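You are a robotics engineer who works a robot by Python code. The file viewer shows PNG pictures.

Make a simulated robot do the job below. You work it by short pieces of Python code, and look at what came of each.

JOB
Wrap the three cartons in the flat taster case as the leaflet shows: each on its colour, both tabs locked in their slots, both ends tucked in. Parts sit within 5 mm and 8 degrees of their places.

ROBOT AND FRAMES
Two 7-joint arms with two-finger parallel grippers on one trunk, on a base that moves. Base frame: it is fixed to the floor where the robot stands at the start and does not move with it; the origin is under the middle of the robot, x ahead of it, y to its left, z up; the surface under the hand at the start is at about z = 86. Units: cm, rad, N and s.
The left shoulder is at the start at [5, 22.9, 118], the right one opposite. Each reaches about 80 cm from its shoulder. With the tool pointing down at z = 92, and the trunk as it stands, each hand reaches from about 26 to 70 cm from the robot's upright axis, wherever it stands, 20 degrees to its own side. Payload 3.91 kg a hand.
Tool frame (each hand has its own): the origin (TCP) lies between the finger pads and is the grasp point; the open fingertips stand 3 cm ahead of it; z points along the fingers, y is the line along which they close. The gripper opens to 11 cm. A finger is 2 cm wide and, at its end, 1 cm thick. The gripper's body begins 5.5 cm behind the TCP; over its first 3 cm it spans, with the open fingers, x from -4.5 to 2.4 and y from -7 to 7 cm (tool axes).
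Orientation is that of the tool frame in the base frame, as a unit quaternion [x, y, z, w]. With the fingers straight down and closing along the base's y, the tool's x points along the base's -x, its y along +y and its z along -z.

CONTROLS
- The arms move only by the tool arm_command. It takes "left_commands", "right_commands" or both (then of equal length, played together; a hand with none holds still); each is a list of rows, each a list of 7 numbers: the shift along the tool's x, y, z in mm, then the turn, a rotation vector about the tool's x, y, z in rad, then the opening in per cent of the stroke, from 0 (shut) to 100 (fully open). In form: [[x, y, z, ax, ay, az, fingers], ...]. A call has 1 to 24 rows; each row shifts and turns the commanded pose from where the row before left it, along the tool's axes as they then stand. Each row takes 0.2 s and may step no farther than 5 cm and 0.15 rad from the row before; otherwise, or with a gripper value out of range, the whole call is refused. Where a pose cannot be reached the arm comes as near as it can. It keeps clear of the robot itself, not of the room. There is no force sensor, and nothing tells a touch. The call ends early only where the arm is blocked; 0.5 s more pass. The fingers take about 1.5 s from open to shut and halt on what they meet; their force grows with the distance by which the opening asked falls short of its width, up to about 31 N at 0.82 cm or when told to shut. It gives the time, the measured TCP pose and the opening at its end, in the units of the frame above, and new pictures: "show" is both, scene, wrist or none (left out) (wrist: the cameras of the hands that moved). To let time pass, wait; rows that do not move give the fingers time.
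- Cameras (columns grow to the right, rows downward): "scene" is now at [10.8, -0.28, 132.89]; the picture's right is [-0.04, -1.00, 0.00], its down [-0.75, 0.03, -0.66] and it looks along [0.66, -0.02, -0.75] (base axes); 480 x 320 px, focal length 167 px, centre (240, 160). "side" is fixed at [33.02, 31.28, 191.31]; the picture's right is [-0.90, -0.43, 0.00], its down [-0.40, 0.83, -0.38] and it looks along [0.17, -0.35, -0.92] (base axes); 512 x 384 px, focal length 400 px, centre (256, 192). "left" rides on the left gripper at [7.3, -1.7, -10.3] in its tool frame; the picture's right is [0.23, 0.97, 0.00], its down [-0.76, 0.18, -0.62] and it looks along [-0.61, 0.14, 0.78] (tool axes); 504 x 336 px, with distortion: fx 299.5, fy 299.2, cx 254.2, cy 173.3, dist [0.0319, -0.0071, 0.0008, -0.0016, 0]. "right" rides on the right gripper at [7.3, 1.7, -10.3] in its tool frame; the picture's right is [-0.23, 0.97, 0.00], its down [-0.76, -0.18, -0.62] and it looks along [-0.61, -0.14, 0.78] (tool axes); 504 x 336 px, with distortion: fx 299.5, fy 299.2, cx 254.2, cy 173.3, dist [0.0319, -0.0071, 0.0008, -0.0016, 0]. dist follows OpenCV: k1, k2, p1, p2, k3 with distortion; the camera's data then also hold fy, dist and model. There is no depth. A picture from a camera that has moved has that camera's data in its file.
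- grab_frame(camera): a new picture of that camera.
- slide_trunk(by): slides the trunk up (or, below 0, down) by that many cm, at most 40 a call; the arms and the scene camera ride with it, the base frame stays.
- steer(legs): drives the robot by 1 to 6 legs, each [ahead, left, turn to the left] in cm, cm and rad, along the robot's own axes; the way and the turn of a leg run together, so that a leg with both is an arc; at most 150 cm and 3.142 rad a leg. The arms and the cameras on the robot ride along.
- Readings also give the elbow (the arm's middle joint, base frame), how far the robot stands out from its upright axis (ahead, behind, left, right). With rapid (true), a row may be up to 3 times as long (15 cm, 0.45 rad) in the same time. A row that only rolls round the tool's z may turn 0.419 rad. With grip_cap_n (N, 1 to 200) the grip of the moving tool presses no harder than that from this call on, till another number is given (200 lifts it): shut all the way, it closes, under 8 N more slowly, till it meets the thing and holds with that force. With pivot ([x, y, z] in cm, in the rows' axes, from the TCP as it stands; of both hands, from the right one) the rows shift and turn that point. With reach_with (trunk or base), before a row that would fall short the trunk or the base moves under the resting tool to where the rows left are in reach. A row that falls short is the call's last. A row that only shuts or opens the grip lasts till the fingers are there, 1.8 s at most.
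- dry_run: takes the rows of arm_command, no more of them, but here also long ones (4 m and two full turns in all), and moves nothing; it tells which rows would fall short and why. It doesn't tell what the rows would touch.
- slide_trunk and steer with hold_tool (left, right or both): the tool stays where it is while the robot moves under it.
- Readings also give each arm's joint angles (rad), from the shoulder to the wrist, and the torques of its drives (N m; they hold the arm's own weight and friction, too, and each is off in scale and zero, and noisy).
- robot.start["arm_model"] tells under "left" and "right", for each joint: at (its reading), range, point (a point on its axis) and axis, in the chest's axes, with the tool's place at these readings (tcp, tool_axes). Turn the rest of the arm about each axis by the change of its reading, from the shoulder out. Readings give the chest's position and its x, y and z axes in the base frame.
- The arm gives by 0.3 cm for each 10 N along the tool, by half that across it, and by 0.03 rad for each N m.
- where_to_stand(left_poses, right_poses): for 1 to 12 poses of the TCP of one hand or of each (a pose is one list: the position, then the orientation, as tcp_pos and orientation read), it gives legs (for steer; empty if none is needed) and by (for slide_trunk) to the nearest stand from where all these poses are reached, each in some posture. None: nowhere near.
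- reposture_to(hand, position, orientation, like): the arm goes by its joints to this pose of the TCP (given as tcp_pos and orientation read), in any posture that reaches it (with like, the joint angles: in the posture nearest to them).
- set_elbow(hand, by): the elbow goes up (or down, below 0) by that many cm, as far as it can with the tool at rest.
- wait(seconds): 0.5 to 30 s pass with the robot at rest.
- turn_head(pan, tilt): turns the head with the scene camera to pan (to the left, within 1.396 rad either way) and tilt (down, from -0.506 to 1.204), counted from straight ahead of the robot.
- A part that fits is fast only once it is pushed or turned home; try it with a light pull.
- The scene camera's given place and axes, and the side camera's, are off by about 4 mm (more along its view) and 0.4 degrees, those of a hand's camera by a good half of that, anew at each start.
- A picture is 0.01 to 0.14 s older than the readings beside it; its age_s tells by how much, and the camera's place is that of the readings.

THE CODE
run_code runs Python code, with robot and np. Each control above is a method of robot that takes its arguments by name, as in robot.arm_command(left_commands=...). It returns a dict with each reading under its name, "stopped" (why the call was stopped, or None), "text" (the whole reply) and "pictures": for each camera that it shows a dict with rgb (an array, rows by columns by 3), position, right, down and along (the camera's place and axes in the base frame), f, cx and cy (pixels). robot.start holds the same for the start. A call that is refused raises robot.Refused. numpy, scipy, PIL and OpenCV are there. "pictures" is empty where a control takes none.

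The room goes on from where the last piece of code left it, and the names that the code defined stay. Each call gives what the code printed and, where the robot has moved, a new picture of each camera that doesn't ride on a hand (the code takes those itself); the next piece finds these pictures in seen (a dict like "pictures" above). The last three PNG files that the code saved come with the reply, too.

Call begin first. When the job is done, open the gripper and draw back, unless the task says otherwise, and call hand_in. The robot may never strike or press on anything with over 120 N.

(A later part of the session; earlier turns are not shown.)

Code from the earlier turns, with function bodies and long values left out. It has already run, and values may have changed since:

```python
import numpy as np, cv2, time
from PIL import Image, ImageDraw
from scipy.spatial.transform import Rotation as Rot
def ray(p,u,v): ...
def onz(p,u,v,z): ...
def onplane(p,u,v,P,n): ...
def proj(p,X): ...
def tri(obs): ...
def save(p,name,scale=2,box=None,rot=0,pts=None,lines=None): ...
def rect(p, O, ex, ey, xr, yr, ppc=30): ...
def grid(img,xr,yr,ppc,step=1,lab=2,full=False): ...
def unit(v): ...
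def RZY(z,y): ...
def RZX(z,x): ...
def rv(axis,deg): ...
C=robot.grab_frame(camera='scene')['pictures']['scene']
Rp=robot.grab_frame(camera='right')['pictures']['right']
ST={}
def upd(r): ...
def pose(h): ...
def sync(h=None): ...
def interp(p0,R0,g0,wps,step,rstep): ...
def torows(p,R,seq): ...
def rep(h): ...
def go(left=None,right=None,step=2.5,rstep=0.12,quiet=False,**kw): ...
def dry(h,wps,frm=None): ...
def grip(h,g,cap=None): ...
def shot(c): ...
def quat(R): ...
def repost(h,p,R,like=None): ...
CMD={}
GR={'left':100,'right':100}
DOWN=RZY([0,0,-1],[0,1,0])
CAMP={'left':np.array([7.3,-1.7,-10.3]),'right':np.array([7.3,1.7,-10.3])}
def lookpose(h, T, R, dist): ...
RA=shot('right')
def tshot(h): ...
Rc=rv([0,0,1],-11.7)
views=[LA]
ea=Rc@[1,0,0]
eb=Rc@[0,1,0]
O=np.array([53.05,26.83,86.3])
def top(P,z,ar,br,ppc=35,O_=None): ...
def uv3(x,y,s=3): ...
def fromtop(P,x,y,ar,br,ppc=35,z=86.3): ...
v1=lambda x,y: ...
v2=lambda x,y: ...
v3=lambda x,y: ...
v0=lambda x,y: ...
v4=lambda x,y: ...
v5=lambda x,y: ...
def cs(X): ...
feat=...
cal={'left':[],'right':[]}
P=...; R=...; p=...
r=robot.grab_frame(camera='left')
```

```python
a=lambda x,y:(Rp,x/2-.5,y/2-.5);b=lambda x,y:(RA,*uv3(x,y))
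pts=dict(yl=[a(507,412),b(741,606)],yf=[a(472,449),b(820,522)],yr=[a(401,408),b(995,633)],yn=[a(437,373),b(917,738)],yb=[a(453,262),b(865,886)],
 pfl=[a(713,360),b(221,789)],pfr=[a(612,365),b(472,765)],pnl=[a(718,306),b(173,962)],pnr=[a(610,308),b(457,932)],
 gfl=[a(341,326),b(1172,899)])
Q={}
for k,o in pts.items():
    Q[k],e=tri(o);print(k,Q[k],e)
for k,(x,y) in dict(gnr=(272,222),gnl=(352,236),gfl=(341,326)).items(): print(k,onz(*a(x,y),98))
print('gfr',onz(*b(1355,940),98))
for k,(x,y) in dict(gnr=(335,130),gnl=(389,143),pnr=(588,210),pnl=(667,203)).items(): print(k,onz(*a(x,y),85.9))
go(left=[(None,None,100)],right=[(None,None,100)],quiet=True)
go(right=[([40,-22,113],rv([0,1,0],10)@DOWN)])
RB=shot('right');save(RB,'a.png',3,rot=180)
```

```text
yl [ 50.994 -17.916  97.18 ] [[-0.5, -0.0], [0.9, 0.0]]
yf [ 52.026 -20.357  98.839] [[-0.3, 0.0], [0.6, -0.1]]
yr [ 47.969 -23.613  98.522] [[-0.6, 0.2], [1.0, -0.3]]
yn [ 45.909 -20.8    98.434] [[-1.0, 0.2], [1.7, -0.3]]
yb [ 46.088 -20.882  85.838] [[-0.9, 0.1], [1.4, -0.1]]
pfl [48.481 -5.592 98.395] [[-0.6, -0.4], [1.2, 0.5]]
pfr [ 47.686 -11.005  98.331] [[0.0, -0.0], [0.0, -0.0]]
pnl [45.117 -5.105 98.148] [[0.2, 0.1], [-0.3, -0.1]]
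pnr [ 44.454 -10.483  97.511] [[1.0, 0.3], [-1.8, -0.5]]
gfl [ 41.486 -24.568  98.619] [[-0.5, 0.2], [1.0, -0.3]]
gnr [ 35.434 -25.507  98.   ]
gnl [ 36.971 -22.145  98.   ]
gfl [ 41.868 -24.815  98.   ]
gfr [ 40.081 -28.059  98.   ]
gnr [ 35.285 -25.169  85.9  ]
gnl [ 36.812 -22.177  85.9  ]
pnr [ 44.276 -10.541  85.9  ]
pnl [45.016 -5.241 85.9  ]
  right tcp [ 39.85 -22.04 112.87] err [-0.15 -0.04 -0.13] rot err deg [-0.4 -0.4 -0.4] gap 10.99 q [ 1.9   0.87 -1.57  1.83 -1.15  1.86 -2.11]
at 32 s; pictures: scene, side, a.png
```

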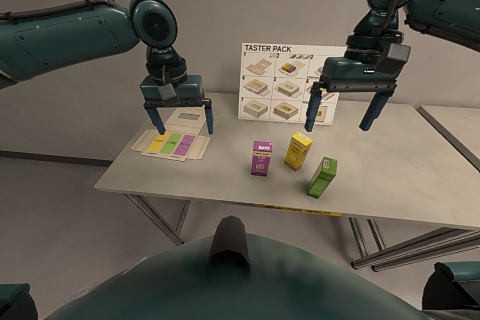

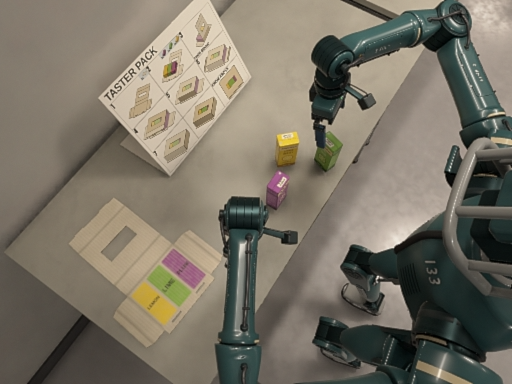

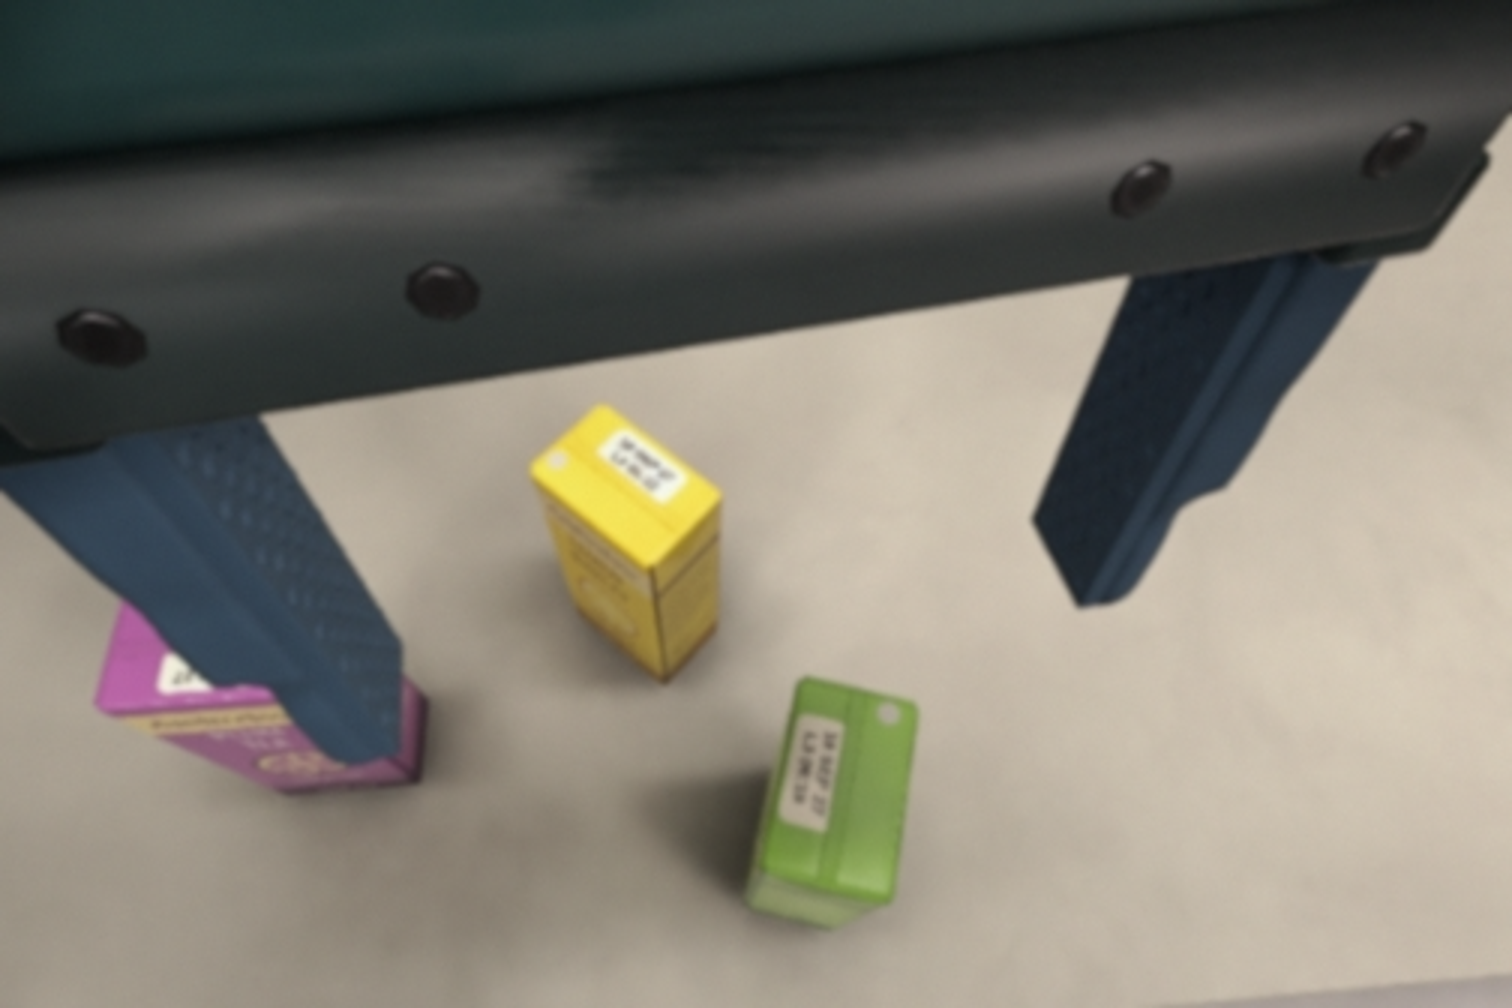

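```python
r=upd(robot.turn_head(pan=1.2,tilt=0.8));save(r['pictures']['scene'],'a.png',2)
r=upd(robot.turn_head(pan=0.0,tilt=0.9))
S=shot('side')
for n,(u,v,z) in dict(belly=(1185,745,100),knee=(1030,790,50),knee2=(945,1000,50),foot=(1025,880,3),tleg=(668,1100,3)).items(): print(n,onz(S,u/3,v/3,z))
print(onz(C,180,243,1),onz(C,125,195,82),onz(C,188,202,50))
```

```text
belly [ 14.023  -4.118 100.   ]
knee [ 18.496 -10.322  50.   ]
knee2 [18.624 15.818 50.   ]
foot [  9.387 -10.755   3.   ]
tleg [44.562 40.44   3.   ]
[46.691 42.253  1.   ] [40.588 37.892 82.   ] [53.811 26.216 50.   ]
at 36 s; pictures: scene, side, a.png
```

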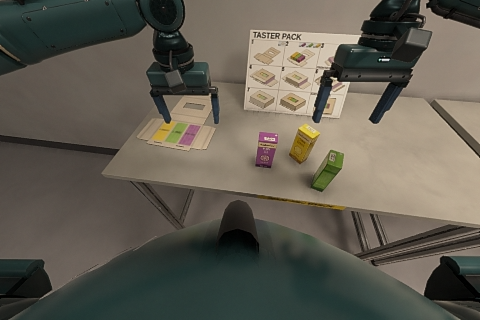

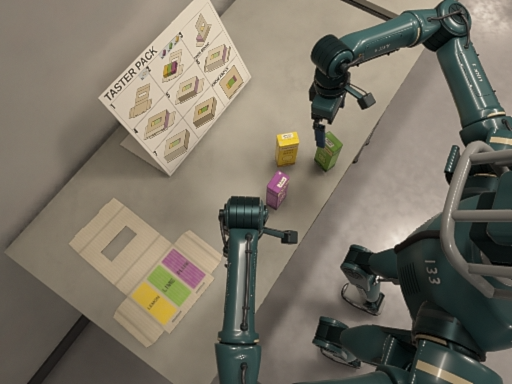

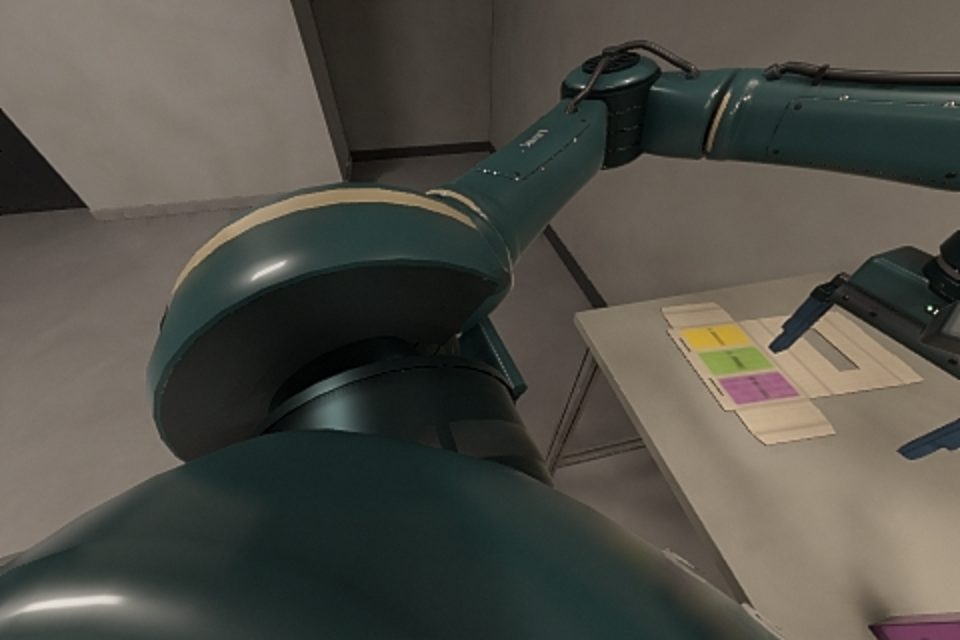

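```python
def drive(x,y,hd):
    X,Y,H=ST['robot x, y, heading']
    d=rv([0,0,1],-np.degrees(H))@np.array([x-X,y-Y,0]);t=np.radians(hd)-H
    legs=[]
    if np.linalg.norm(d)>0.3: legs.append([float(d[0]),float(d[1]),0.0])
    if abs(t)>0.005: legs.append([0.0,0.0,float(t)])
    r=upd(robot.steer(legs=legs));sync();print(r['stopped'],ST['robot x, y, heading'],ST['chest position'])
    return r
go(left=[([42,15,112],DOWN)],right=[([42,-18,112],DOWN)])
r=drive(12.5,35.1,-12)
print(r['text'])
```

```text
left tcp [ 41.93  15.19 112.02] err [-0.07  0.19  0.02] rot err deg [-0.  -0.3 -0. ] gap 10.99 q [ 1.85  0.71 -1.51  1.86  1.84 -1.74  1.18]
  right tcp [ 41.92 -17.96 111.77] err [-0.08  0.04 -0.23] rot err deg [-0.  -0.2 -0.5] gap 10.99 q [ 1.88  0.79 -1.56  1.88 -1.29  1.72 -2.02]
None [12.84, 36.62, -0.211] [12.73, 36.41, 118.49]
time_s: 41.2
left_tcp_pos: [56.88, 42.53, 112.16]
left_orientation: [0.105, 0.994, 0.0, 0.003]
left_finger_gap: 10.99
left_joint angles: [1.852, 0.71, -1.51, 1.857, 1.843, -1.74, 1.176]
left_joint torques: [8.34, 1.35, 5.76, -1.47, -0.03, -0.07, -0.01]
left_elbow: [49.75, 71.08, 125.53]
right_tcp_pos: [49.98, 10.23, 111.92]
right_orientation: [0.108, 0.994, 0.0, 0.002]
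right_finger_gap: 10.99
right_joint angles: [1.885, 0.794, -1.559, 1.88, -1.288, 1.723, -2.025]
right_joint torques: [11.62, -0.64, 5.24, -1.78, 0.0, 0.1, 0.07]
right_elbow: [30.17, -11.86, 125.67]
trunk travel left (down, up): [-40.5, 9.8]
robot x, y, heading: [12.84, 36.62, -0.211]
stands out: [46.5, 29.5, 47.6, 49.6]
chest position: [12.73, 36.41, 118.49]
chest axes: [[0.9781, -0.2081, 0.0], [0.2081, 0.9781, -0.0001], [0.0, 0.0001, 1.0]]
head pan, tilt: [0.0, 0.902]
at 41 s; pictures: scene, side
```

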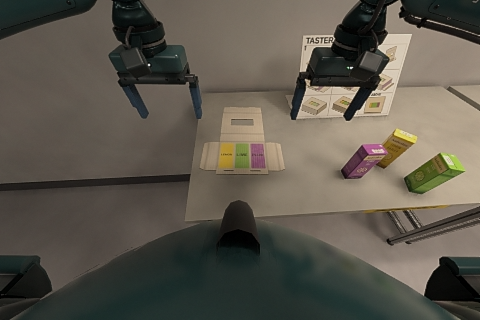

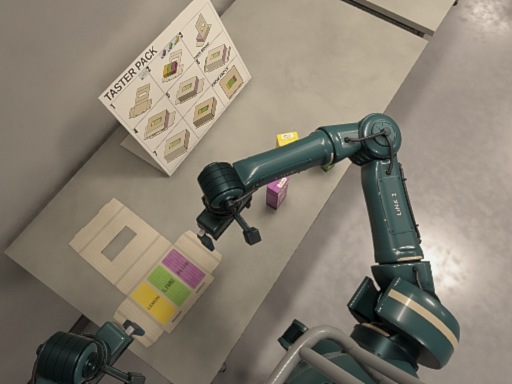

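```python
LOG={'left':[],'right':[]}
def shot(c):
    p=robot.grab_frame(camera=c)['pictures'][c]
    if c in LOG:
        p['hand']=c;p['tcp']=pose(c);p['cmd']=CMD[c];LOG[c].append({k:v for k,v in p.items() if k!='rgb'})
    return p
def YT(yaw,tilt,roll=0):
    # yaw from the case axis (deg), tilt forward (deg) in that direction
    return Rc@rv([0,0,1],yaw)@rv([0,1,0],-tilt)@DOWN@rv([0,0,1],roll)
def W(a,b,z): return np.array([*(O+a*ea+b*eb)[:2],z])
CV={'left':[],'right':[]}
T=W(8,0,86.15)
go(right=[(W(0,-24,112),YT(0,0))],quiet=True)
for yaw,tilt,dist in [(0,-10,28),(0,25,28),(-50,0,26),(-95,15,28),(-140,-5,27),(45,-10,27)]:
    R=YT(yaw,tilt);p=lookpose('left',T,R,dist)
    go(left=[(p,R)],step=4,rstep=0.14);CV['left'].append(shot('left'))
go(left=[(W(0,24,110),YT(0,0))],step=4,rstep=0.14)
Wd=Image.new('RGB',(1512,672))
for i,P in enumerate(CV['left']): Wd.paste(Image.fromarray(P['rgb']).rotate(180),((i%3)*504,(i//3)*336))
Wd.save('a.png')
```

```text
left tcp [ 58.84  24.15 101.23] err [ 0.009 -0.071 -0.388] rot err deg [ 0.4 -0.   0.1] gap 10.99 q [ 1.63  0.09 -1.61  1.21  1.79 -1.64  1.14]
  left tcp [50.37 25.93 97.72] err [-0.093 -0.024 -0.063] rot err deg [-0.  -0.2 -0.1] gap 10.99 q [ 1.73  0.17 -1.83  2.    1.19 -1.42  1.9 ]
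  left tcp [58.16 27.96 98.98] err [ 0.02   0.109 -0.288] rot err deg [-0.1  0.1 -0.3] gap 10.99 q [ 1.68  0.26 -1.73  1.54  1.68 -1.44  0.39]
  left tcp [62.   33.6  99.23] err [ 0.09   0.162 -0.174] rot err deg [-0.2 -0.4 -0.1] gap 10.99 q [ 1.59  0.55 -1.63  1.6   1.74 -1.31 -0.62]
  left tcp [ 62.93  27.62 100.35] err [ 0.174 -0.041 -0.118] rot err deg [ 0.3  0.1 -0.1] gap 10.99 q [ 1.68  0.2  -1.7   1.36  1.62 -1.52 -1.28]
  left tcp [ 61.43  25.28 100.54] err [ 1.146  1.988 -0.118] rot err deg [ 3.1  1.7 75.2] gap 10.99 q [ 1.62  0.24 -1.61  1.41  1.64 -1.41 -3.02]
  left tcp [ 35.09  29.53 110.92] err [-22.827 -20.801   0.92 ] rot err deg [ 2.7  1.2 75.3] gap 10.99 q [ 1.84  0.15 -1.36  2.11  1.98 -1.63 -2.96]
at 56 s; pictures: scene, side, a.png
```

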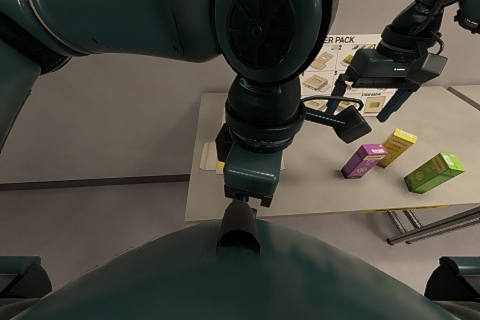

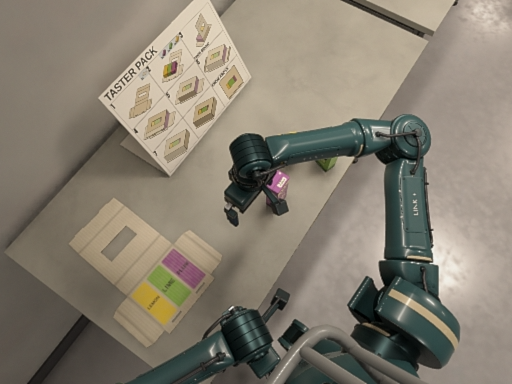

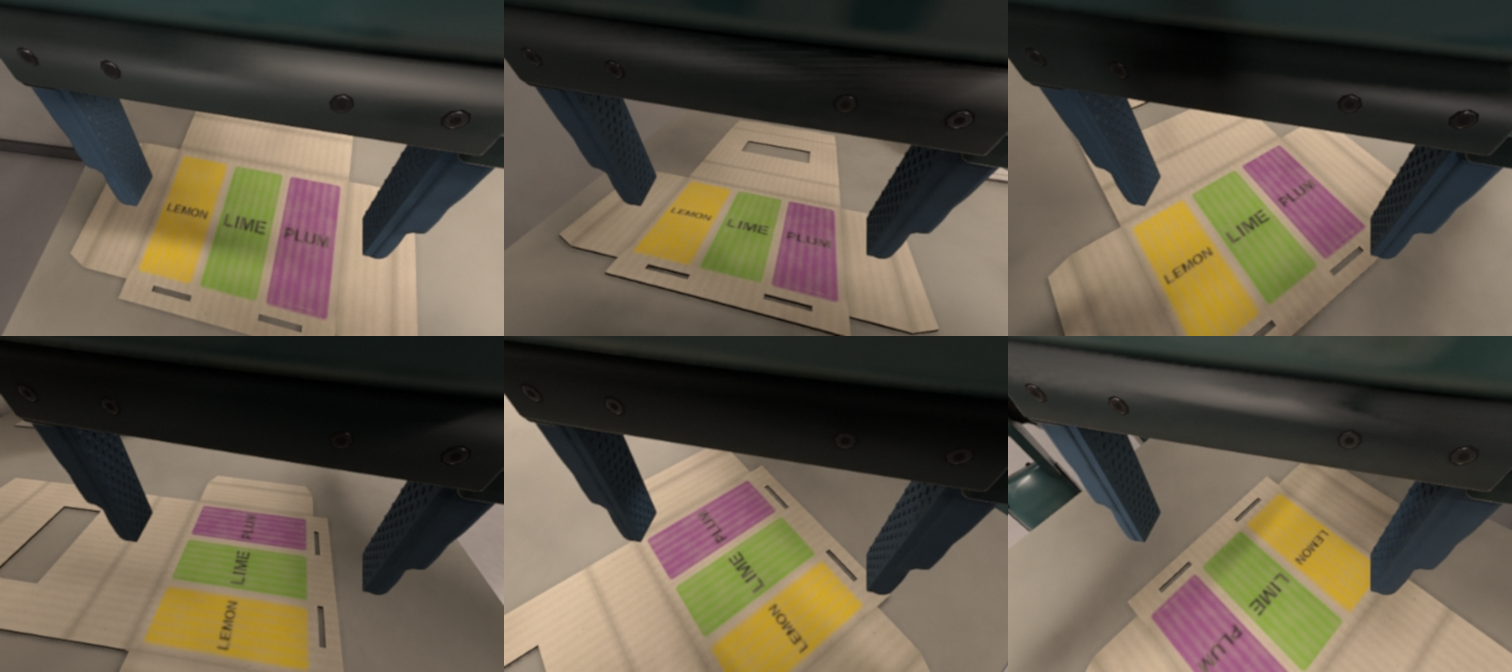

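```python
for yaw,tilt,dist in [(0,-10,28),(0,25,28),(45,15,26),(-45,0,28),(-100,-10,27)]:
    R=YT(yaw,tilt);p=lookpose('right',T,R,dist)
    go(right=[(p,R)],step=4,rstep=0.14);CV['right'].append(shot('right'))
go(right=[(W(0,-20,110),YT(0,0))],step=4,rstep=0.14)
Wd=Image.new('RGB',(1512,672))
for i,P in enumerate(CV['right']): Wd.paste(Image.fromarray(P['rgb']).rotate(180),((i%3)*504,(i//3)*336))
Wd.save('a.png')
```

```text
right tcp [ 59.41  26.89 101.56] err [ 0.019 -0.038 -0.058] rot err deg [-0.  -0.3  0.2] gap 10.99 q [ 1.68  0.15 -1.65  1.27 -1.3   1.62 -2.04]
  right tcp [52.52 28.46 98.32] err [ 1.496 -0.201  0.537] rot err deg [1.5 5.4 0.1] gap 10.99 q [ 1.76  0.26 -1.8   1.97 -1.82  1.38 -1.4 ]
  right tcp [55.94 22.03 98.18] err [ 1.461 -0.361  0.298] rot err deg [1.5 5.7 0.1] gap 10.99 q [ 1.68  0.52 -1.74  1.79 -1.52  1.23 -2.65]
  right tcp [ 61.13  29.38 100.66] err [ 1.544 -0.322 -0.409] rot err deg [1.3 5.7 0.1] gap 10.99 q [ 1.75  0.05 -1.79  1.19 -1.23  1.49 -1.27]
  right tcp [ 64.23  25.8  100.1 ] err [ 1.59  -0.38  -0.558] rot err deg [ 1.8  5.7 -0.1] gap 10.99 q [ 1.75  0.18 -1.84  1.19 -1.15  1.32 -0.46]
  right tcp [ 51.5    6.63 110.3 ] err [ 2.506 -0.616  0.3  ] rot err deg [1.1 5.3 0.3] gap 10.99 q [ 1.92  0.8  -1.67  1.74 -1.23  1.74 -2.21]
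at 69 s; pictures: scene, side, a.png
```

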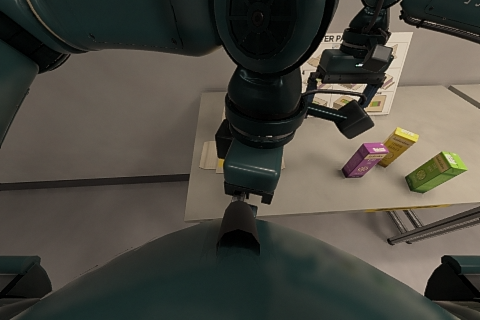

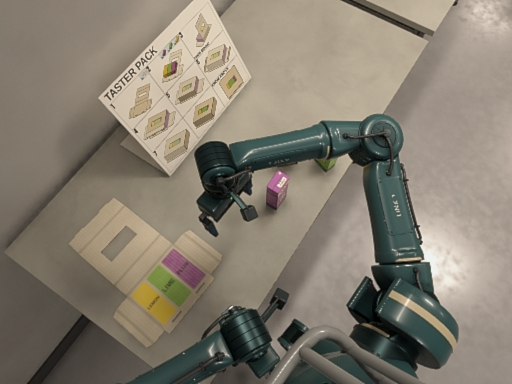

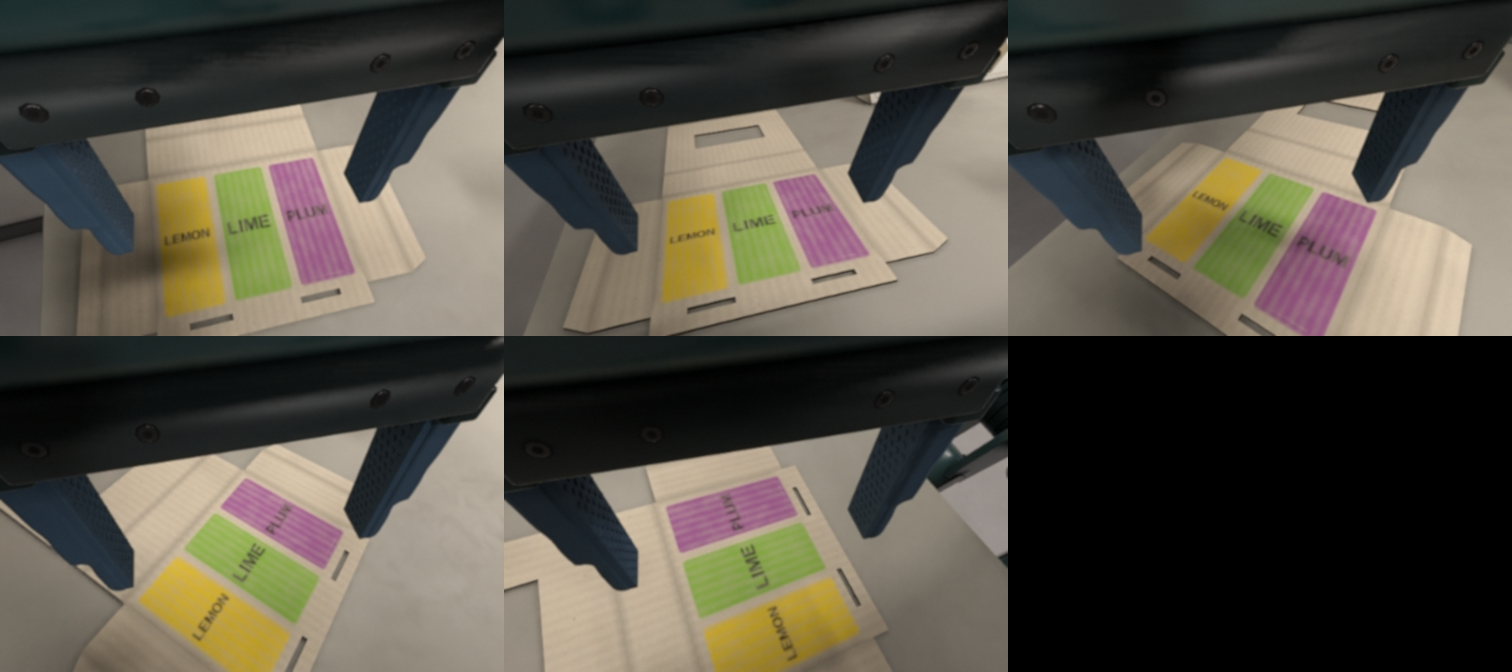

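```python
KEYS=set(robot.start.keys())
def extra(r):
    return [l for l in r['text'].split('\n') if l.split(':')[0] not in KEYS and 'joints allow' not in l]
def go(left=None,right=None,step=2.5,rstep=0.12,quiet=False,tol=0.9,**kw):
    seqs={}
    for h,w in(('left',left),('right',right)):
        if w is not None: seqs[h]=interp(*CMD[h],GR[h],w,step,rstep)
    n=max(len(s) for s in seqs.values())
    for h in seqs: seqs[h]+= [seqs[h][-1]]*(n-len(seqs[h]))
    nc=int(np.ceil(n/24));sz=int(np.ceil(n/nc))
    for i in range(0,n,sz):
        a={h+'_commands':torows(*CMD[h],s[i:i+sz]) for h,s in seqs.items()}
        if 'reach_with' not in kw:
            d=robot.dry_run(**a)
            if 'every row is in reach' not in d['text']:
                print('DRY:',d['text']);raise RuntimeError('not in reach, chunk %d'%i)
        r=upd(robot.arm_command(**a,**kw))
        bad=bool(r['stopped']);ex=extra(r)
        if ex: print('NOTE',ex)
        for h,s in seqs.items():
            q,Q,g=s[i:i+sz][-1];CMD[h]=(q,Q);GR[h]=g
            p,R=pose(h)
            if np.linalg.norm(p-q)>tol or np.linalg.norm(Rot.from_matrix(R@Q.T).as_rotvec())>0.045: bad=True
        if bad or any('short' in l for l in ex):
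            print('STOPPED/OFF',r['stopped'])
            for h in seqs: rep(h);sync(h)
            raise RuntimeError('stopped')
    if not quiet:
        for h in seqs: rep(h)
    return r
sync()
print(extra(ST))
p,R=pose('left');print(np.degrees(np.arctan2(-R[1,0],-R[0,0]))+11.7)
go(left=[(W(-5,14,111),YT(170,0)),(W(0,22,111),YT(-100,0)),(W(0,24,110),YT(0,0))],step=4,rstep=0.14)
go(right=[(W(0,-20,110),YT(0,0))])
```

```text
[]
75.45548861765941
  left tcp [ 57.82  50.1  110.11] err [-0.097 -0.231  0.11 ] rot err deg [-0.2  0.5  0.2] gap 10.99 q [ 2.16  0.91 -1.94  1.93  1.95 -1.56  0.96]
  right tcp [ 49.03   7.35 109.92] err [ 0.036  0.104 -0.08 ] rot err deg [ 0.4  0.2 -0.4] gap 10.99 q [ 1.93  0.89 -1.66  1.92 -1.29  1.68 -2.1 ]
at 78 s; pictures: scene, side
```

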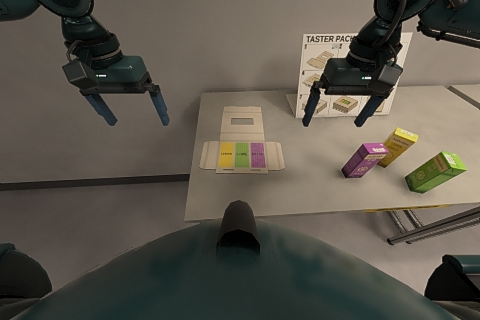

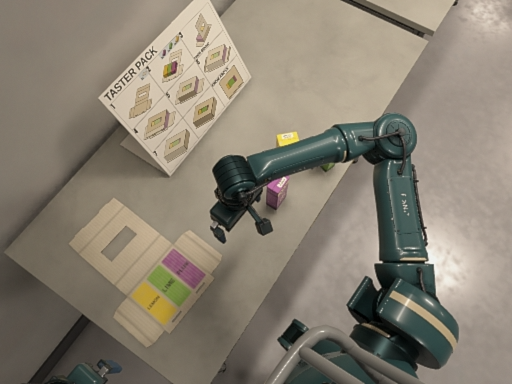

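```python
from scipy.optimize import least_squares
from scipy.ndimage import map_coordinates
def rays(p,uv):
    uv=np.asarray(uv,float).reshape(-1,2)
    K=np.array([[p['f'],0,p['cx']],[0,p.get('fy',p['f']),p['cy']],[0,0,1.]])
    xy=cv2.undistortPoints(uv[:,None,:],K,np.array(p.get('dist',np.zeros(5)),float))[:,0]
    return np.c_[xy,np.ones(len(xy))]
def camR(p):
    M=np.c_[p['right'],p['down'],p['along']];U,s,Vt=np.linalg.svd(M);return U@Vt
def edgepts(P):
    rgb=P['rgb'].astype(float);ch=rgb/(rgb.sum(2,keepdims=True)+1e-6);lum=rgb.sum(2)
    out=[]
    for k,bc in enumerate((5.7,0.15,-5.4)):
        for side in range(4):
            for t in np.linspace(-0.8,0.8,9):
                if side<2: s=(-1,1)[side];c=np.array([8.1+t*5.75,bc+s*2.4]);n=np.array([0,s])
                else: s=(-1,1)[side-2];c=np.array([8.1+s*5.75,bc+t*2.4]);n=np.array([s,0])
                ds=np.linspace(-0.8,0.6,57)
                X=np.array([W(*(c+d*n),86.15) for d in ds]);uv=proj(P,X)
                if uv.min()<2 or uv[:,0].max()>501 or uv[:,1].max()>333: continue
                f=lambda im:map_coordinates(im,[uv[:,1],uv[:,0]],order=1)
                L=f(lum)
                if L.min()<200: continue
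                Cc=np.c_[f(ch[...,0]),f(ch[...,1]),f(ch[...,2])]
                i0=Cc[:8].mean(0);dd=np.linalg.norm(Cc-i0,axis=1);m=dd.max()
                if m<0.06: continue
                # mid-level crossing in linear colour
                RGB=np.c_[f(rgb[...,0]),f(rgb[...,1]),f(rgb[...,2])];j=dd.argmax();v=RGB[j]-RGB[:8].mean(0);e=(RGB-RGB[:8].mean(0))@v/(v@v)
                i=np.where(e[:j+1]<0.5)[0]
                if len(i)==0 or i[-1]>=56: continue
                i=i[-1];w=(0.5-e[i])/(e[i+1]-e[i]);out.append((k,side,*(uv[i]*(1-w)+uv[i+1]*w)))
    return np.array(out)
for P in views: P['hand']='left'
allv=CV['left']+CV['right']+[views[0],views[1],views[2],views[4]]
E=[edgepts(P) for P in allv];print([len(e) for e in E])
z=lambda x,y:(160+x/3.5-.5,70+y/3.5-.5)
FT={'left':[(z(105,74),1,-3.315),(z(585,181),1,3.315),(z(538,287),-1,3.315),(z(248,105),1,-1.375),(z(456,153),1,1.375),(z(417,262),-1,1.375),((351.2,159.8),-1,5.51),((366.2,130.5),1,5.51),((140.5,118.2),-1,-5.51),((140.2,81.5),1,-5.51)],
'right':[(z(89,191),1,-3.32),(z(134,298),-1,-3.32),(z(568,89),1,3.32),(z(219,164),1,-1.375),(z(257,273),-1,-1.375),(z(424,118),1,1.375),((369.8,122.2),-1,5.5),((370.2,85.5),1,5.5),((159.2,162.8),-1,-5.5),((143.2,133.5),1,-5.5)]}
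MOUNT={}
for h in LOG:
    ps=np.array([l['tcp'][1].T@(l['position']-l['tcp'][0]) for l in LOG[h]]+[R.T@(P['position']-p) for P,(p,R),g in cal[h][:1]])
    Rm=Rot.from_matrix([l['tcp'][1].T@camR(l) for l in LOG[h]])
    print(h,ps.mean(0),ps.std(0),Rm.mean().as_matrix().T,np.degrees((Rm*Rm.mean().inv()).as_rotvec().std(0)))
    MOUNT[h]=(ps.mean(0),Rm.mean().as_matrix())
```

```text
[108, 108, 99, 105, 99, 89, 106, 97, 93, 100, 100, 103, 107, 72, 100]
left [  7.31   -1.743 -10.275] [0.123 0.05  0.082] [[ 0.227  0.974  0.001]
 [-0.761  0.178 -0.623]
 [-0.607  0.141  0.782]] [0.051 0.088 0.058]
right [  7.356   1.762 -10.23 ] [0.073 0.078 0.121] [[-0.228  0.974  0.   ]
 [-0.761 -0.178 -0.623]
 [-0.607 -0.142  0.782]] [0.061 0.106 0.076]
at 78 s; pictures: none, as the robot has not moved
```

```python
NOM={'left':(np.array([7.32,-1.72,-10.27]),camR(dict(right=[0.2275,0.9738,0],down=[-0.7615,0.178,-0.623],along=[-0.607,0.1417,0.782]))),
     'right':(np.array([7.32,1.72,-10.27]),camR(dict(right=[-0.2275,0.9738,0],down=[-0.7615,-0.178,-0.623],along=[-0.607,-0.1417,0.782])))}
def toolpose(P):
    c,Rm=NOM[P['hand']];raw=P.get('raw',P);Rt=camR(raw)@Rm.T;return np.array(raw['position'])-Rt@c,Rt
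def truecam(P,d):
    p,R=toolpose(P);c,Rm=NOM[P['hand']]
    return p+R@(c+d[:3]),R@Rot.from_rotvec(d[3:6]).as_matrix()@Rm
RY=[rays(P,e[:,2:]) for P,e in zip(allv,E)]
def res(x,parts=False):
    D={'left':x[0:6],'right':x[6:12]};ox,oy,yaw,zb,pitch,hw,hl,fw,fz=x[12:21]
    A=np.array([np.cos(yaw),np.sin(yaw),0]);B=np.array([-np.sin(yaw),np.cos(yaw),0]);o=np.array([ox,oy,zb]);out=[]
    for P,e,ry in zip(allv,E,RY):
        c,Rr=truecam(P,D[P['hand']]);d=ry@Rr.T;X=c+d*((zb-c[2])/d[:,2])[:,None]-o
        a,b=X@A,X@B;bc=(1-e[:,0])*pitch;s=e[:,1]
        out.append(np.where(s==0,b-bc+hw,np.where(s==1,b-bc-hw,np.where(s==2,a+hl,a-hl)))/0.15)
    fo=[]
    for h in FT:
        c,Rm=NOM[h];d=D[h];Rr=Rot.from_rotvec(d[3:]).as_matrix()@Rm
        Pp=dict(CV[h][0],position=c+d[:3],right=Rr[:,0],down=Rr[:,1],along=Rr[:,2])
        for uv,sx,y in FT[h]: fo+=list((proj(Pp,[sx*fw,y,fz])[0]-uv)/0.7)
    pr=np.r_[x[0:3]/0.2,x[3:6]/0.005,x[6:9]/0.2,x[9:12]/0.005,(fw-1)/0.05,(fz-3)/0.1]
    if parts: return out,np.array(fo)
    return np.r_[np.concatenate(out),fo,pr]
c0=W(8.1,0.15,86.15)
x0=np.r_[np.zeros(12),c0[0],c0[1],np.radians(-12.2),86.15,5.55,2.4,5.75,1,3]
sol=least_squares(res,x0,loss='soft_l1',f_scale=1.0);x=sol.x
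print(x[0:3],np.degrees(x[3:6]),x[6:9],np.degrees(x[9:12]),x[12:14],np.degrees(x[14]),x[15:])
out,fo=res(x,True)
for o,e in zip(out,E): print(np.round([np.median(o[e[:,1]<2])*.15,np.median(o[e[:,1]>=2])*.15,np.median(abs(o))*.15],3))
print(fo*0.7)
```

```text
[-0.096 -0.008 -0.059] [-0.034 -0.198 -0.069] [-0.012 -0.081  0.061] [-0.043 -0.089 -0.038] [61.249 25.316] -12.161367890680053 [86.325  5.565  2.38   5.759  0.949  2.816]
[-0.137  0.007  0.041]
[ 0.013 -0.02   0.022]
[-0.028  0.022  0.026]
[-0.047 -0.008  0.028]
[ 0.06  -0.042  0.055]
[-0.046 -0.028  0.036]
[0.052 0.033 0.052]
[0.015 0.035 0.035]
[-0.015  0.008  0.025]
[-0.069  0.041  0.056]
[ 0.11  -0.001  0.081]
[ 0.092 -0.006  0.051]
[ 0.028 -0.038  0.033]
[0.041 0.16  0.055]
[-0.073  0.019  0.079]
[ 0.033  1.405 -1.957  0.177 -1.845  0.742  0.719  1.644 -2.781  0.069 -2.364  0.906 -1.449  0.053 -0.386 -0.32  -0.169 -0.149 -0.132 -0.36  -0.096
  0.147  0.311  0.418 -0.989  0.334  0.844 -0.17   0.605  0.627 -1.542  1.011 -0.4   -0.861 -0.39  -0.856  0.393 -0.229  0.331 -0.635]
at 78 s; pictures: none, as the robot has not moved
```

```python
DEL={'left':x[0:6].copy(),'right':x[6:12].copy()}
def fix(P):
    if 'raw' not in P: P['raw']={k:np.array(P[k]) for k in('position','right','down','along')}
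    c,Rr=truecam(P,DEL[P['hand']]);P.update(position=c,right=Rr[:,0],down=Rr[:,1],along=Rr[:,2]);return P
_shot0=shot
def shot(c):
    p=_shot0(c)
    return fix(p) if c in LOG else p
for P in CV['left']+CV['right']+views: fix(P)
for P in (Rp,RA,RB): P['hand']='right';fix(P)
def setcase(x,y,deg):
    global O,Rc,ea,eb,YAW
    O=np.array([x,y,86.3]);YAW=deg;Rc=rv([0,0,1],deg);ea=Rc[:,0];eb=Rc[:,1]
setcase(61.25,25.32,-12.16);ZB=86.27
def top(P,z,ar,br,ppc=35,step=1):
    # columns: -b (to the right), rows: -a (down); labels give a and b
    o=O.copy();o[2]=z
    img=rect(P,o,-eb,-ea,(-br[1],-br[0]),(-ar[1],-ar[0]),ppc)
    im=Image.fromarray(img);d=ImageDraw.Draw(im)
    for b in np.arange(np.ceil(br[0]),br[1],step):
        X=(br[1]-b)*ppc
        for a in np.arange(np.ceil(ar[0]),ar[1],step):
            Y=(ar[1]-a)*ppc;d.line([X-1,Y,X+1,Y],fill=(255,0,0));d.line([X,Y-1,X,Y+1],fill=(255,0,0))
        d.text((X-4,1),'%g'%b,fill=(0,0,255))
    for a in np.arange(np.ceil(ar[0]),ar[1],step): d.text((1,(ar[1]-a)*ppc-5),'%g'%a,fill=(0,0,255))
    return im
def prof(P,z,p0,p1,wid=0.8):
    p0=np.array(p0,float);p1=np.array(p1,float);n=int(np.linalg.norm(p1-p0)*50);t=unit(p1-p0);nn=np.array([-t[1],t[0]])
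    ts=np.linspace(0,1,n);acc=0
    for w in np.linspace(-wid,wid,9):
        uv=proj(P,np.array([W(*(p0+(p1-p0)*s+w*nn),z) for s in ts]))
        acc=acc+map_coordinates(P['rgb'].astype(float).mean(2),[uv[:,1],uv[:,0]],order=3)/9
    return p0+(p1-p0)*ts[:,None],acc
top(CV['left'][3],ZB,(-9,22),(-15,10),36).save('a.png')
top(CV['right'][0],ZB,(-9,12),(-16,16),40).save('b.png')
top(views[3],ZB,(8,31),(-10,10),40).save('c.png')
```

```text
at 78 s; pictures: a.png, b.png, c.png
```

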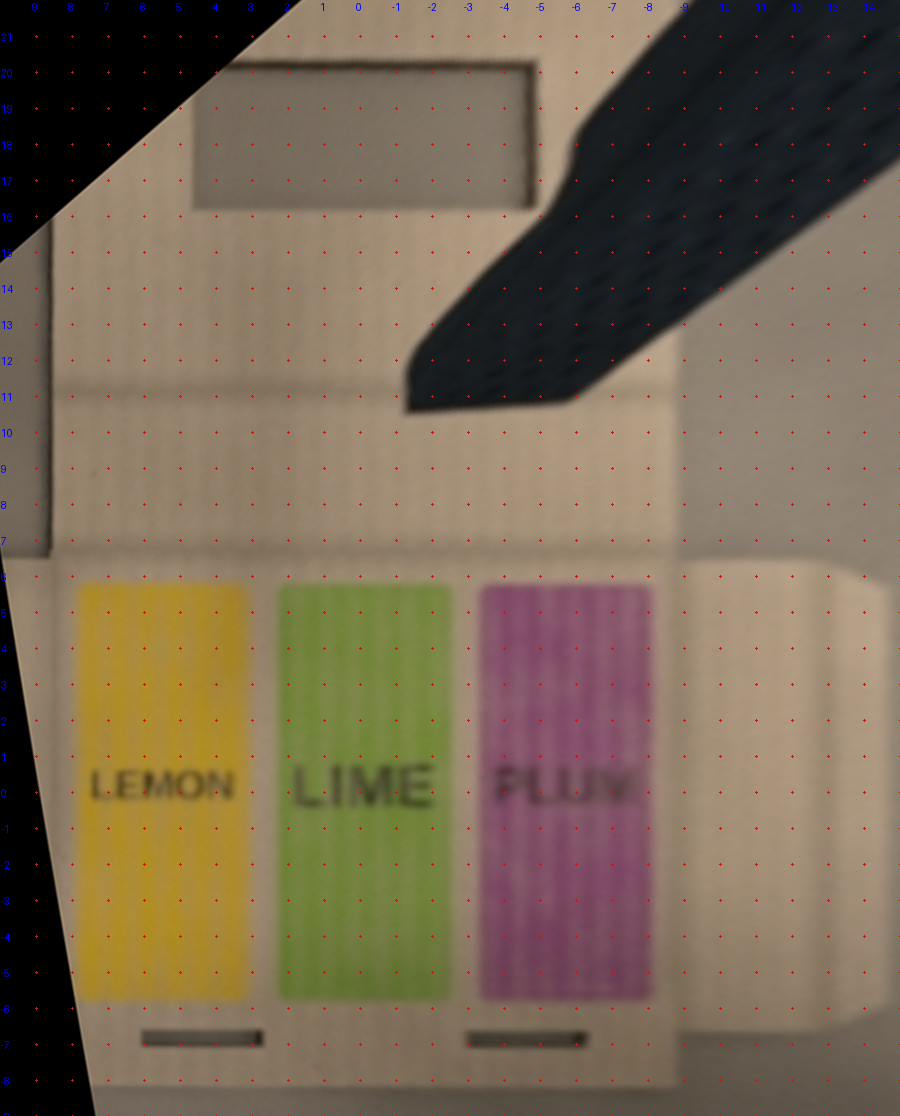

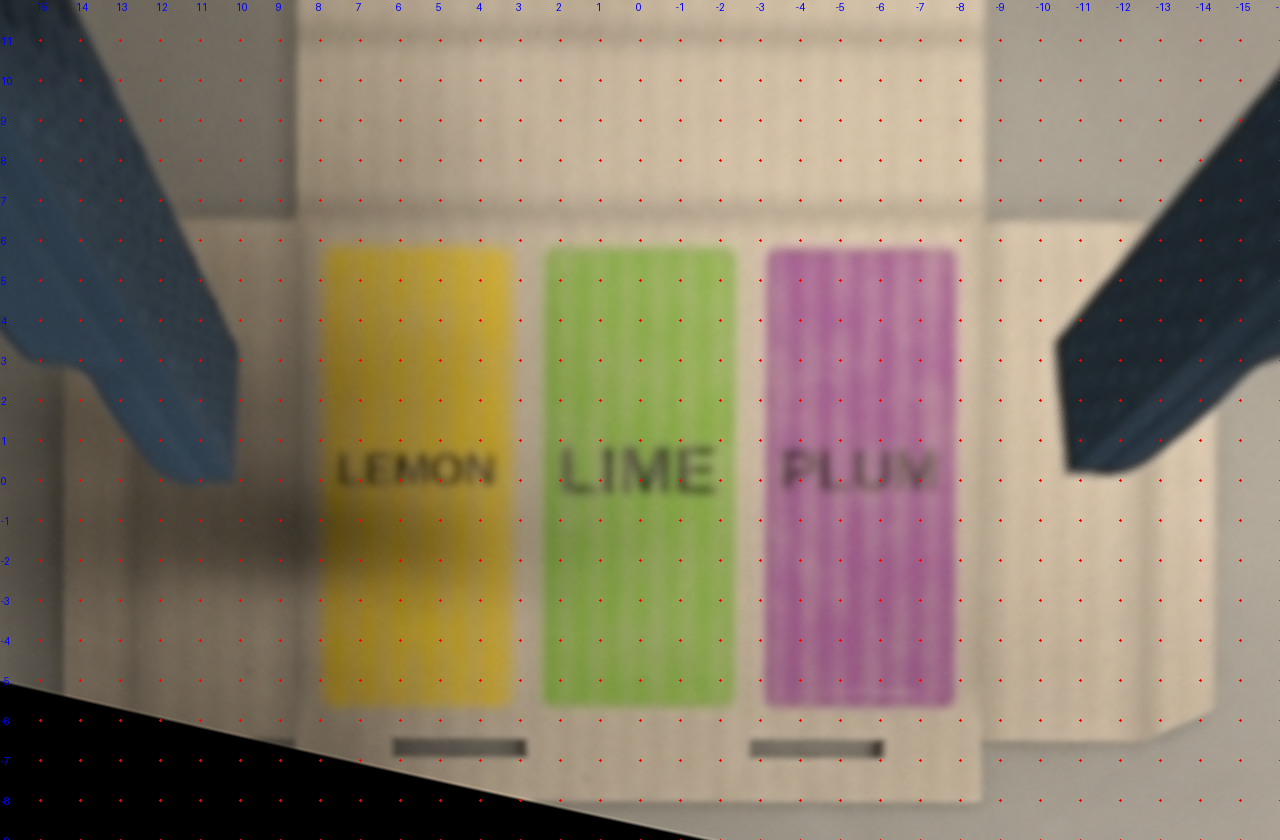

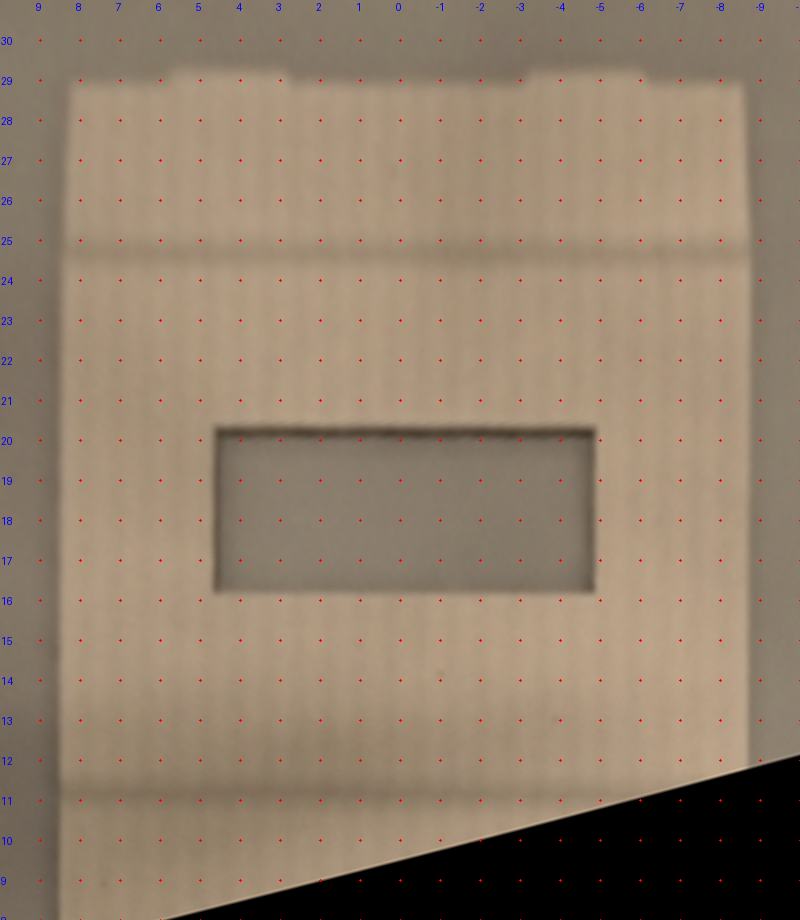

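```python
def cs(X): return np.array([(X-O)@ea,(X-O)@eb,X[2]])
c=lambda x,y:(RB,*uv3(x,y))
for k,o in dict(gfl=[a(341,326),b(1172,899),c(803,677)],gnl=[a(352,236),c(760,868)],gnr=[a(272,222),c(891,905)],gfr=[b(1355,940),c(919,702)],
   yl=[a(507,412),b(741,606),c(530,464)],yf=[a(472,449),b(820,522),c(602,403)],yr=[a(401,408),b(995,633),c(722,494)],yn=[a(437,373),b(917,738),c(654,567)],yb=[a(453,262),b(865,886),c(665,683)],pnl=[a(718,306),b(173,962),c(95,709)]).items():
    print(k,*tri(o))
G=np.array([onz(*c(*q),98.3) for q in [(803,677),(919,702),(891,905),(760,868)]]);print(G,G.mean(0));d=G[0]+G[1]-G[2]-G[3];print(np.degrees(np.arctan2(d[1],d[0])),np.linalg.norm(d)/2)
gc=G.mean(0);gy=np.degrees(np.arctan2(d[1],d[0]))
Rg=YT(gy-YAW,0)
dry('right',[([gc[0],gc[1],110],Rg),([gc[0],gc[1],96],Rg),([gc[0],gc[1],113],Rg),(W(4,-23,113),YT(-90,0)),(W(4,-23,96),YT(-90,0)),(W(4,-23,106),YT(-90,0)),(W(-2,-23,106),YT(0,0)),(W(-5,-23,98),YT(0,60)),(W(2.2,-23,93),YT(0,60)),(W(2.2,-23,100),YT(0,60)),(W(0,-10,100),YT(0,15)),(W(0.8,0,97),YT(0,-30)),(W(0.8,0,90),YT(0,-30)),(W(0.8,8,90),YT(0,-30))])
```

```text
gfl [ 41.525 -24.589  98.63 ] [[-0.5, 0.3], [1.1, -0.3], [-0.2, -0.1]]
gnl [ 36.932 -22.151  98.125] [[-0.3, -0.1], [0.3, 0.2]]
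gnr [ 35.254 -25.225  98.572] [[0.1, 0.0], [-0.1, -0.0]]
gfr [ 40.075 -27.612  98.736] [[0.0, 0.0], [0.0, -0.0]]
yl [ 50.749 -17.815  97.676] [[0.0, 1.1], [2.1, 0.1], [-1.7, -1.4]]
yf [ 52.078 -20.405  98.823] [[-0.4, 0.1], [0.7, 0.2], [-0.1, -0.2]]
yr [ 47.973 -23.626  98.564] [[-0.6, 0.3], [1.1, -0.3], [-0.1, -0.1]]
yn [ 46.088 -20.956  98.178] [[-1.4, -0.1], [1.5, 0.6], [0.7, -0.2]]
yb [ 46.142 -20.908  85.872] [[-0.9, 0.2], [1.5, -0.1], [-0.1, -0.1]]
pnl [45.159 -5.158 98.158] [[0.3, 0.3], [0.3, 0.1], [-0.6, -0.4]]
[[ 41.631 -24.635  98.3  ]
 [ 40.174 -27.742  98.3  ]
 [ 35.266 -25.275  98.3  ]
 [ 36.896 -22.159  98.3  ]] [ 38.492 -24.953  98.3  ]
-27.14224608071863 5.418002836164876
right hand would fall short: row 8, 9, 10, 14 (row 8: joint 5 at its end (1 is at the shoulder); short by 0.7 cm and 0.07 rad; no clear posture reaches the last pose from here; it does with the base 10.0 cm ahead and 0.0 to the left; it does with the tool turned by [0.227, -0.436, -0.192] rad about the base axes; with reach_with the robot looks for a place from which the rows are in reach)
at 78 s; pictures: scene, side
```

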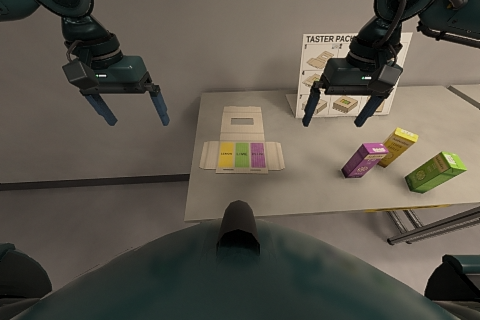

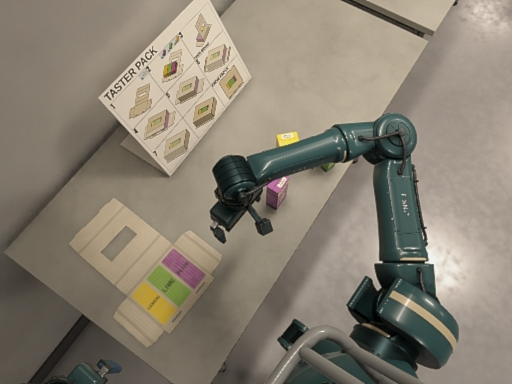

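```python
AM=robot.start['arm_model']
def chest(dz=0,da=0,db=0):
    Rch=np.array(ST['chest axes']);
    H=ST['robot x, y, heading'][2];Rch=rv([0,0,1],np.degrees(H))
    return np.array(ST['chest position'])+Rch@[da,db,dz],Rch
def fk(h,q,ch=None):
    m=AM[h];R=np.eye(3);t=np.zeros(3);pts=[];axs=[]
    for i in range(7):
        ax=R@unit(m['axis'][i]);pt=R@np.array(m['point'][i])+t;pts.append(pt);axs.append(ax)
        Q=Rot.from_rotvec(ax*(q[i]-m['at'][i])).as_matrix();R=Q@R;t=Q@(t-pt)+pt
    c,Rch=ch or chest()
    return c+Rch@(R@np.array(m['tcp'])+t),Rch@R@np.array(m['tool_axes']).T,c+np.array(pts)@Rch.T,np.array(axs)@Rch.T
def ik(h,p,R,q0,ch=None,it=120,center=0.15):
    rg=np.array(AM[h]['range']);q=np.array(q0,float);ch=ch or chest()
    for k in range(it):
        P,Q,pts,axs=fk(h,q,ch);e=np.r_[(p-P)/20,Rot.from_matrix(R@Q.T).as_rotvec()]
        J=np.r_[np.cross(axs,P-pts).T/20,axs.T];Ji=J.T@np.linalg.inv(J@J.T+1e-3*np.eye(6))
        g=1/(q-rg[:,0]+0.05)**2-1/(rg[:,1]-q+0.05)**2
        dq=Ji@e+(np.eye(7)-Ji@J)@np.clip(g*center*0.1,-0.1,0.1)*(k<it-10)
        q=np.clip(q+dq*min(1,0.3/np.abs(dq).max()),rg[:,0],rg[:,1])
    return q,np.linalg.norm(e),np.minimum(q-rg[:,0],rg[:,1]-q).min()
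print(fk('right',ST['right_joint angles'])[0],pose('right')[0])
q0=ST['right_joint angles']
for dz in(0,-8,-15):
  for nm,(p,R) in dict(pick60=(W(2.2,-23,93),YT(0,60)),pick50=(W(2.2,-23,93),YT(0,50)),pl30=(W(0.8,0,90),YT(0,-30)),pl30l=(W(0.8,8,90),YT(0,-30)),pl40=(W(0.8,0,90),YT(0,-40))).items():
    q,e,m=ik('right',p,R,q0,chest(dz),it=60);print(dz,nm,q,round(e,3),round(m,2),cs(fk('right',q,chest(dz))[2][3]))
```

```text
[ 48.752   7.18  110.049] [ 49.03   7.35 109.92]
0 pick60 [ 1.097  1.035 -1.564  2.092 -2.862  1.059 -1.605] 0.28 0.0 [-29.236 -47.972 110.086]
0 pick50 [ 1.205  1.022 -1.584  2.054 -2.772  1.061 -1.75 ] 0.0 0.09 [-28.17  -47.743 111.666]
0 pl30 [ 1.393 -0.192 -1.719  0.379 -1.244  1.806 -2.556] 0.0 0.2 [-15.367 -14.464 112.47 ]
0 pl30l [ 1.404 -0.274 -1.717  0.335 -1.195  1.776 -2.455] 0.246 0.13 [-16.043 -12.026 112.933]
0 pl40 [ 1.381 -0.197 -1.698  0.335 -1.169  1.937 -2.564] 0.117 0.07 [-15.464 -14.314 112.182]
-8 pick60 [ 1.294  1.087 -1.532  2.188 -2.83   1.127 -1.727] 0.0 0.03 [-29.261 -48.852 105.732]
-8 pick50 [ 1.465  1.062 -1.621  2.137 -2.531  1.141 -1.826] 0.0 0.33 [-28.107 -48.434 108.205]
-8 pl30 [ 1.557 -0.106 -1.746  0.573 -1.099  1.873 -2.434] 0.0 0.13 [-14.278 -17.083 109.326]
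-8 pl30l [ 1.535 -0.285 -1.663  0.335 -1.16   1.897 -2.417] 0.244 0.11 [-15.73  -11.695 108.864]
-8 pl40 [ 1.511 -0.203 -1.705  0.335 -1.099  1.997 -2.53 ] 0.135 0.01 [-14.999 -14.124 108.027]
-15 pick60 [ 1.536  1.104 -1.554  2.223 -2.593  1.183 -1.807] 0.0 0.27 [-29.131 -49.127 102.579]
-15 pick50 [ 1.639  1.068 -1.575  2.148 -2.316  1.223 -1.922] 0.0 0.37 [-28.197 -48.535 104.224]
-15 pl30 [ 1.676 -0.104 -1.718  0.575 -1.036  1.975 -2.398] 0.0 0.03 [-14.397 -17.145 106.011]
-15 pl30l [ 1.663 -0.284 -1.659  0.335 -1.079  1.957 -2.384] 0.237 0.05 [-15.802 -11.725 105.605]
-15 pl40 [ 1.612 -0.351 -1.81   0.035 -0.978  2.007 -2.634] 0.165 0.0 [-16.455  -9.849 103.792]
at 78 s; pictures: none, as the robot has not moved
```

```python
go(right=[(W(-12,-35,112),YT(-8,0)),([gc[0],gc[1],110],Rg,75)])
go(right=[([gc[0],gc[1],103],Rg)])
P=shot('right')
def boxlines(c,R,hs):
    L=[];s=np.array([[i,j,k] for i in(-1,1) for j in(-1,1) for k in(-1,1)])
    for i in range(8):
        for j in range(i):
            if np.abs(s[i]-s[j]).sum()==2: L.append([c+R@(s[i]*hs),c+R@(s[j]*hs)])
    return L
save(P,'a.png',2,rot=180,lines=boxlines(np.array([gc[0],gc[1],92.2]),rv([0,0,1],gy),np.array([2.7,1.78,6.2])))
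```

```text
right tcp [ 38.46 -24.7  109.76] err [-0.032  0.253 -0.24 ] rot err deg [ 0.2  0.3 -0.3] gap 8.28 q [ 1.87  1.48 -1.56  1.52 -1.56  1.89 -2.83]
  right tcp [ 38.42 -24.69 102.72] err [-0.072  0.263 -0.28 ] rot err deg [-0.   0.5 -0.4] gap 8.28 q [ 1.74  1.54 -1.62  1.58 -1.56  1.69 -2.83]
at 82 s; pictures: scene, side, a.png
```

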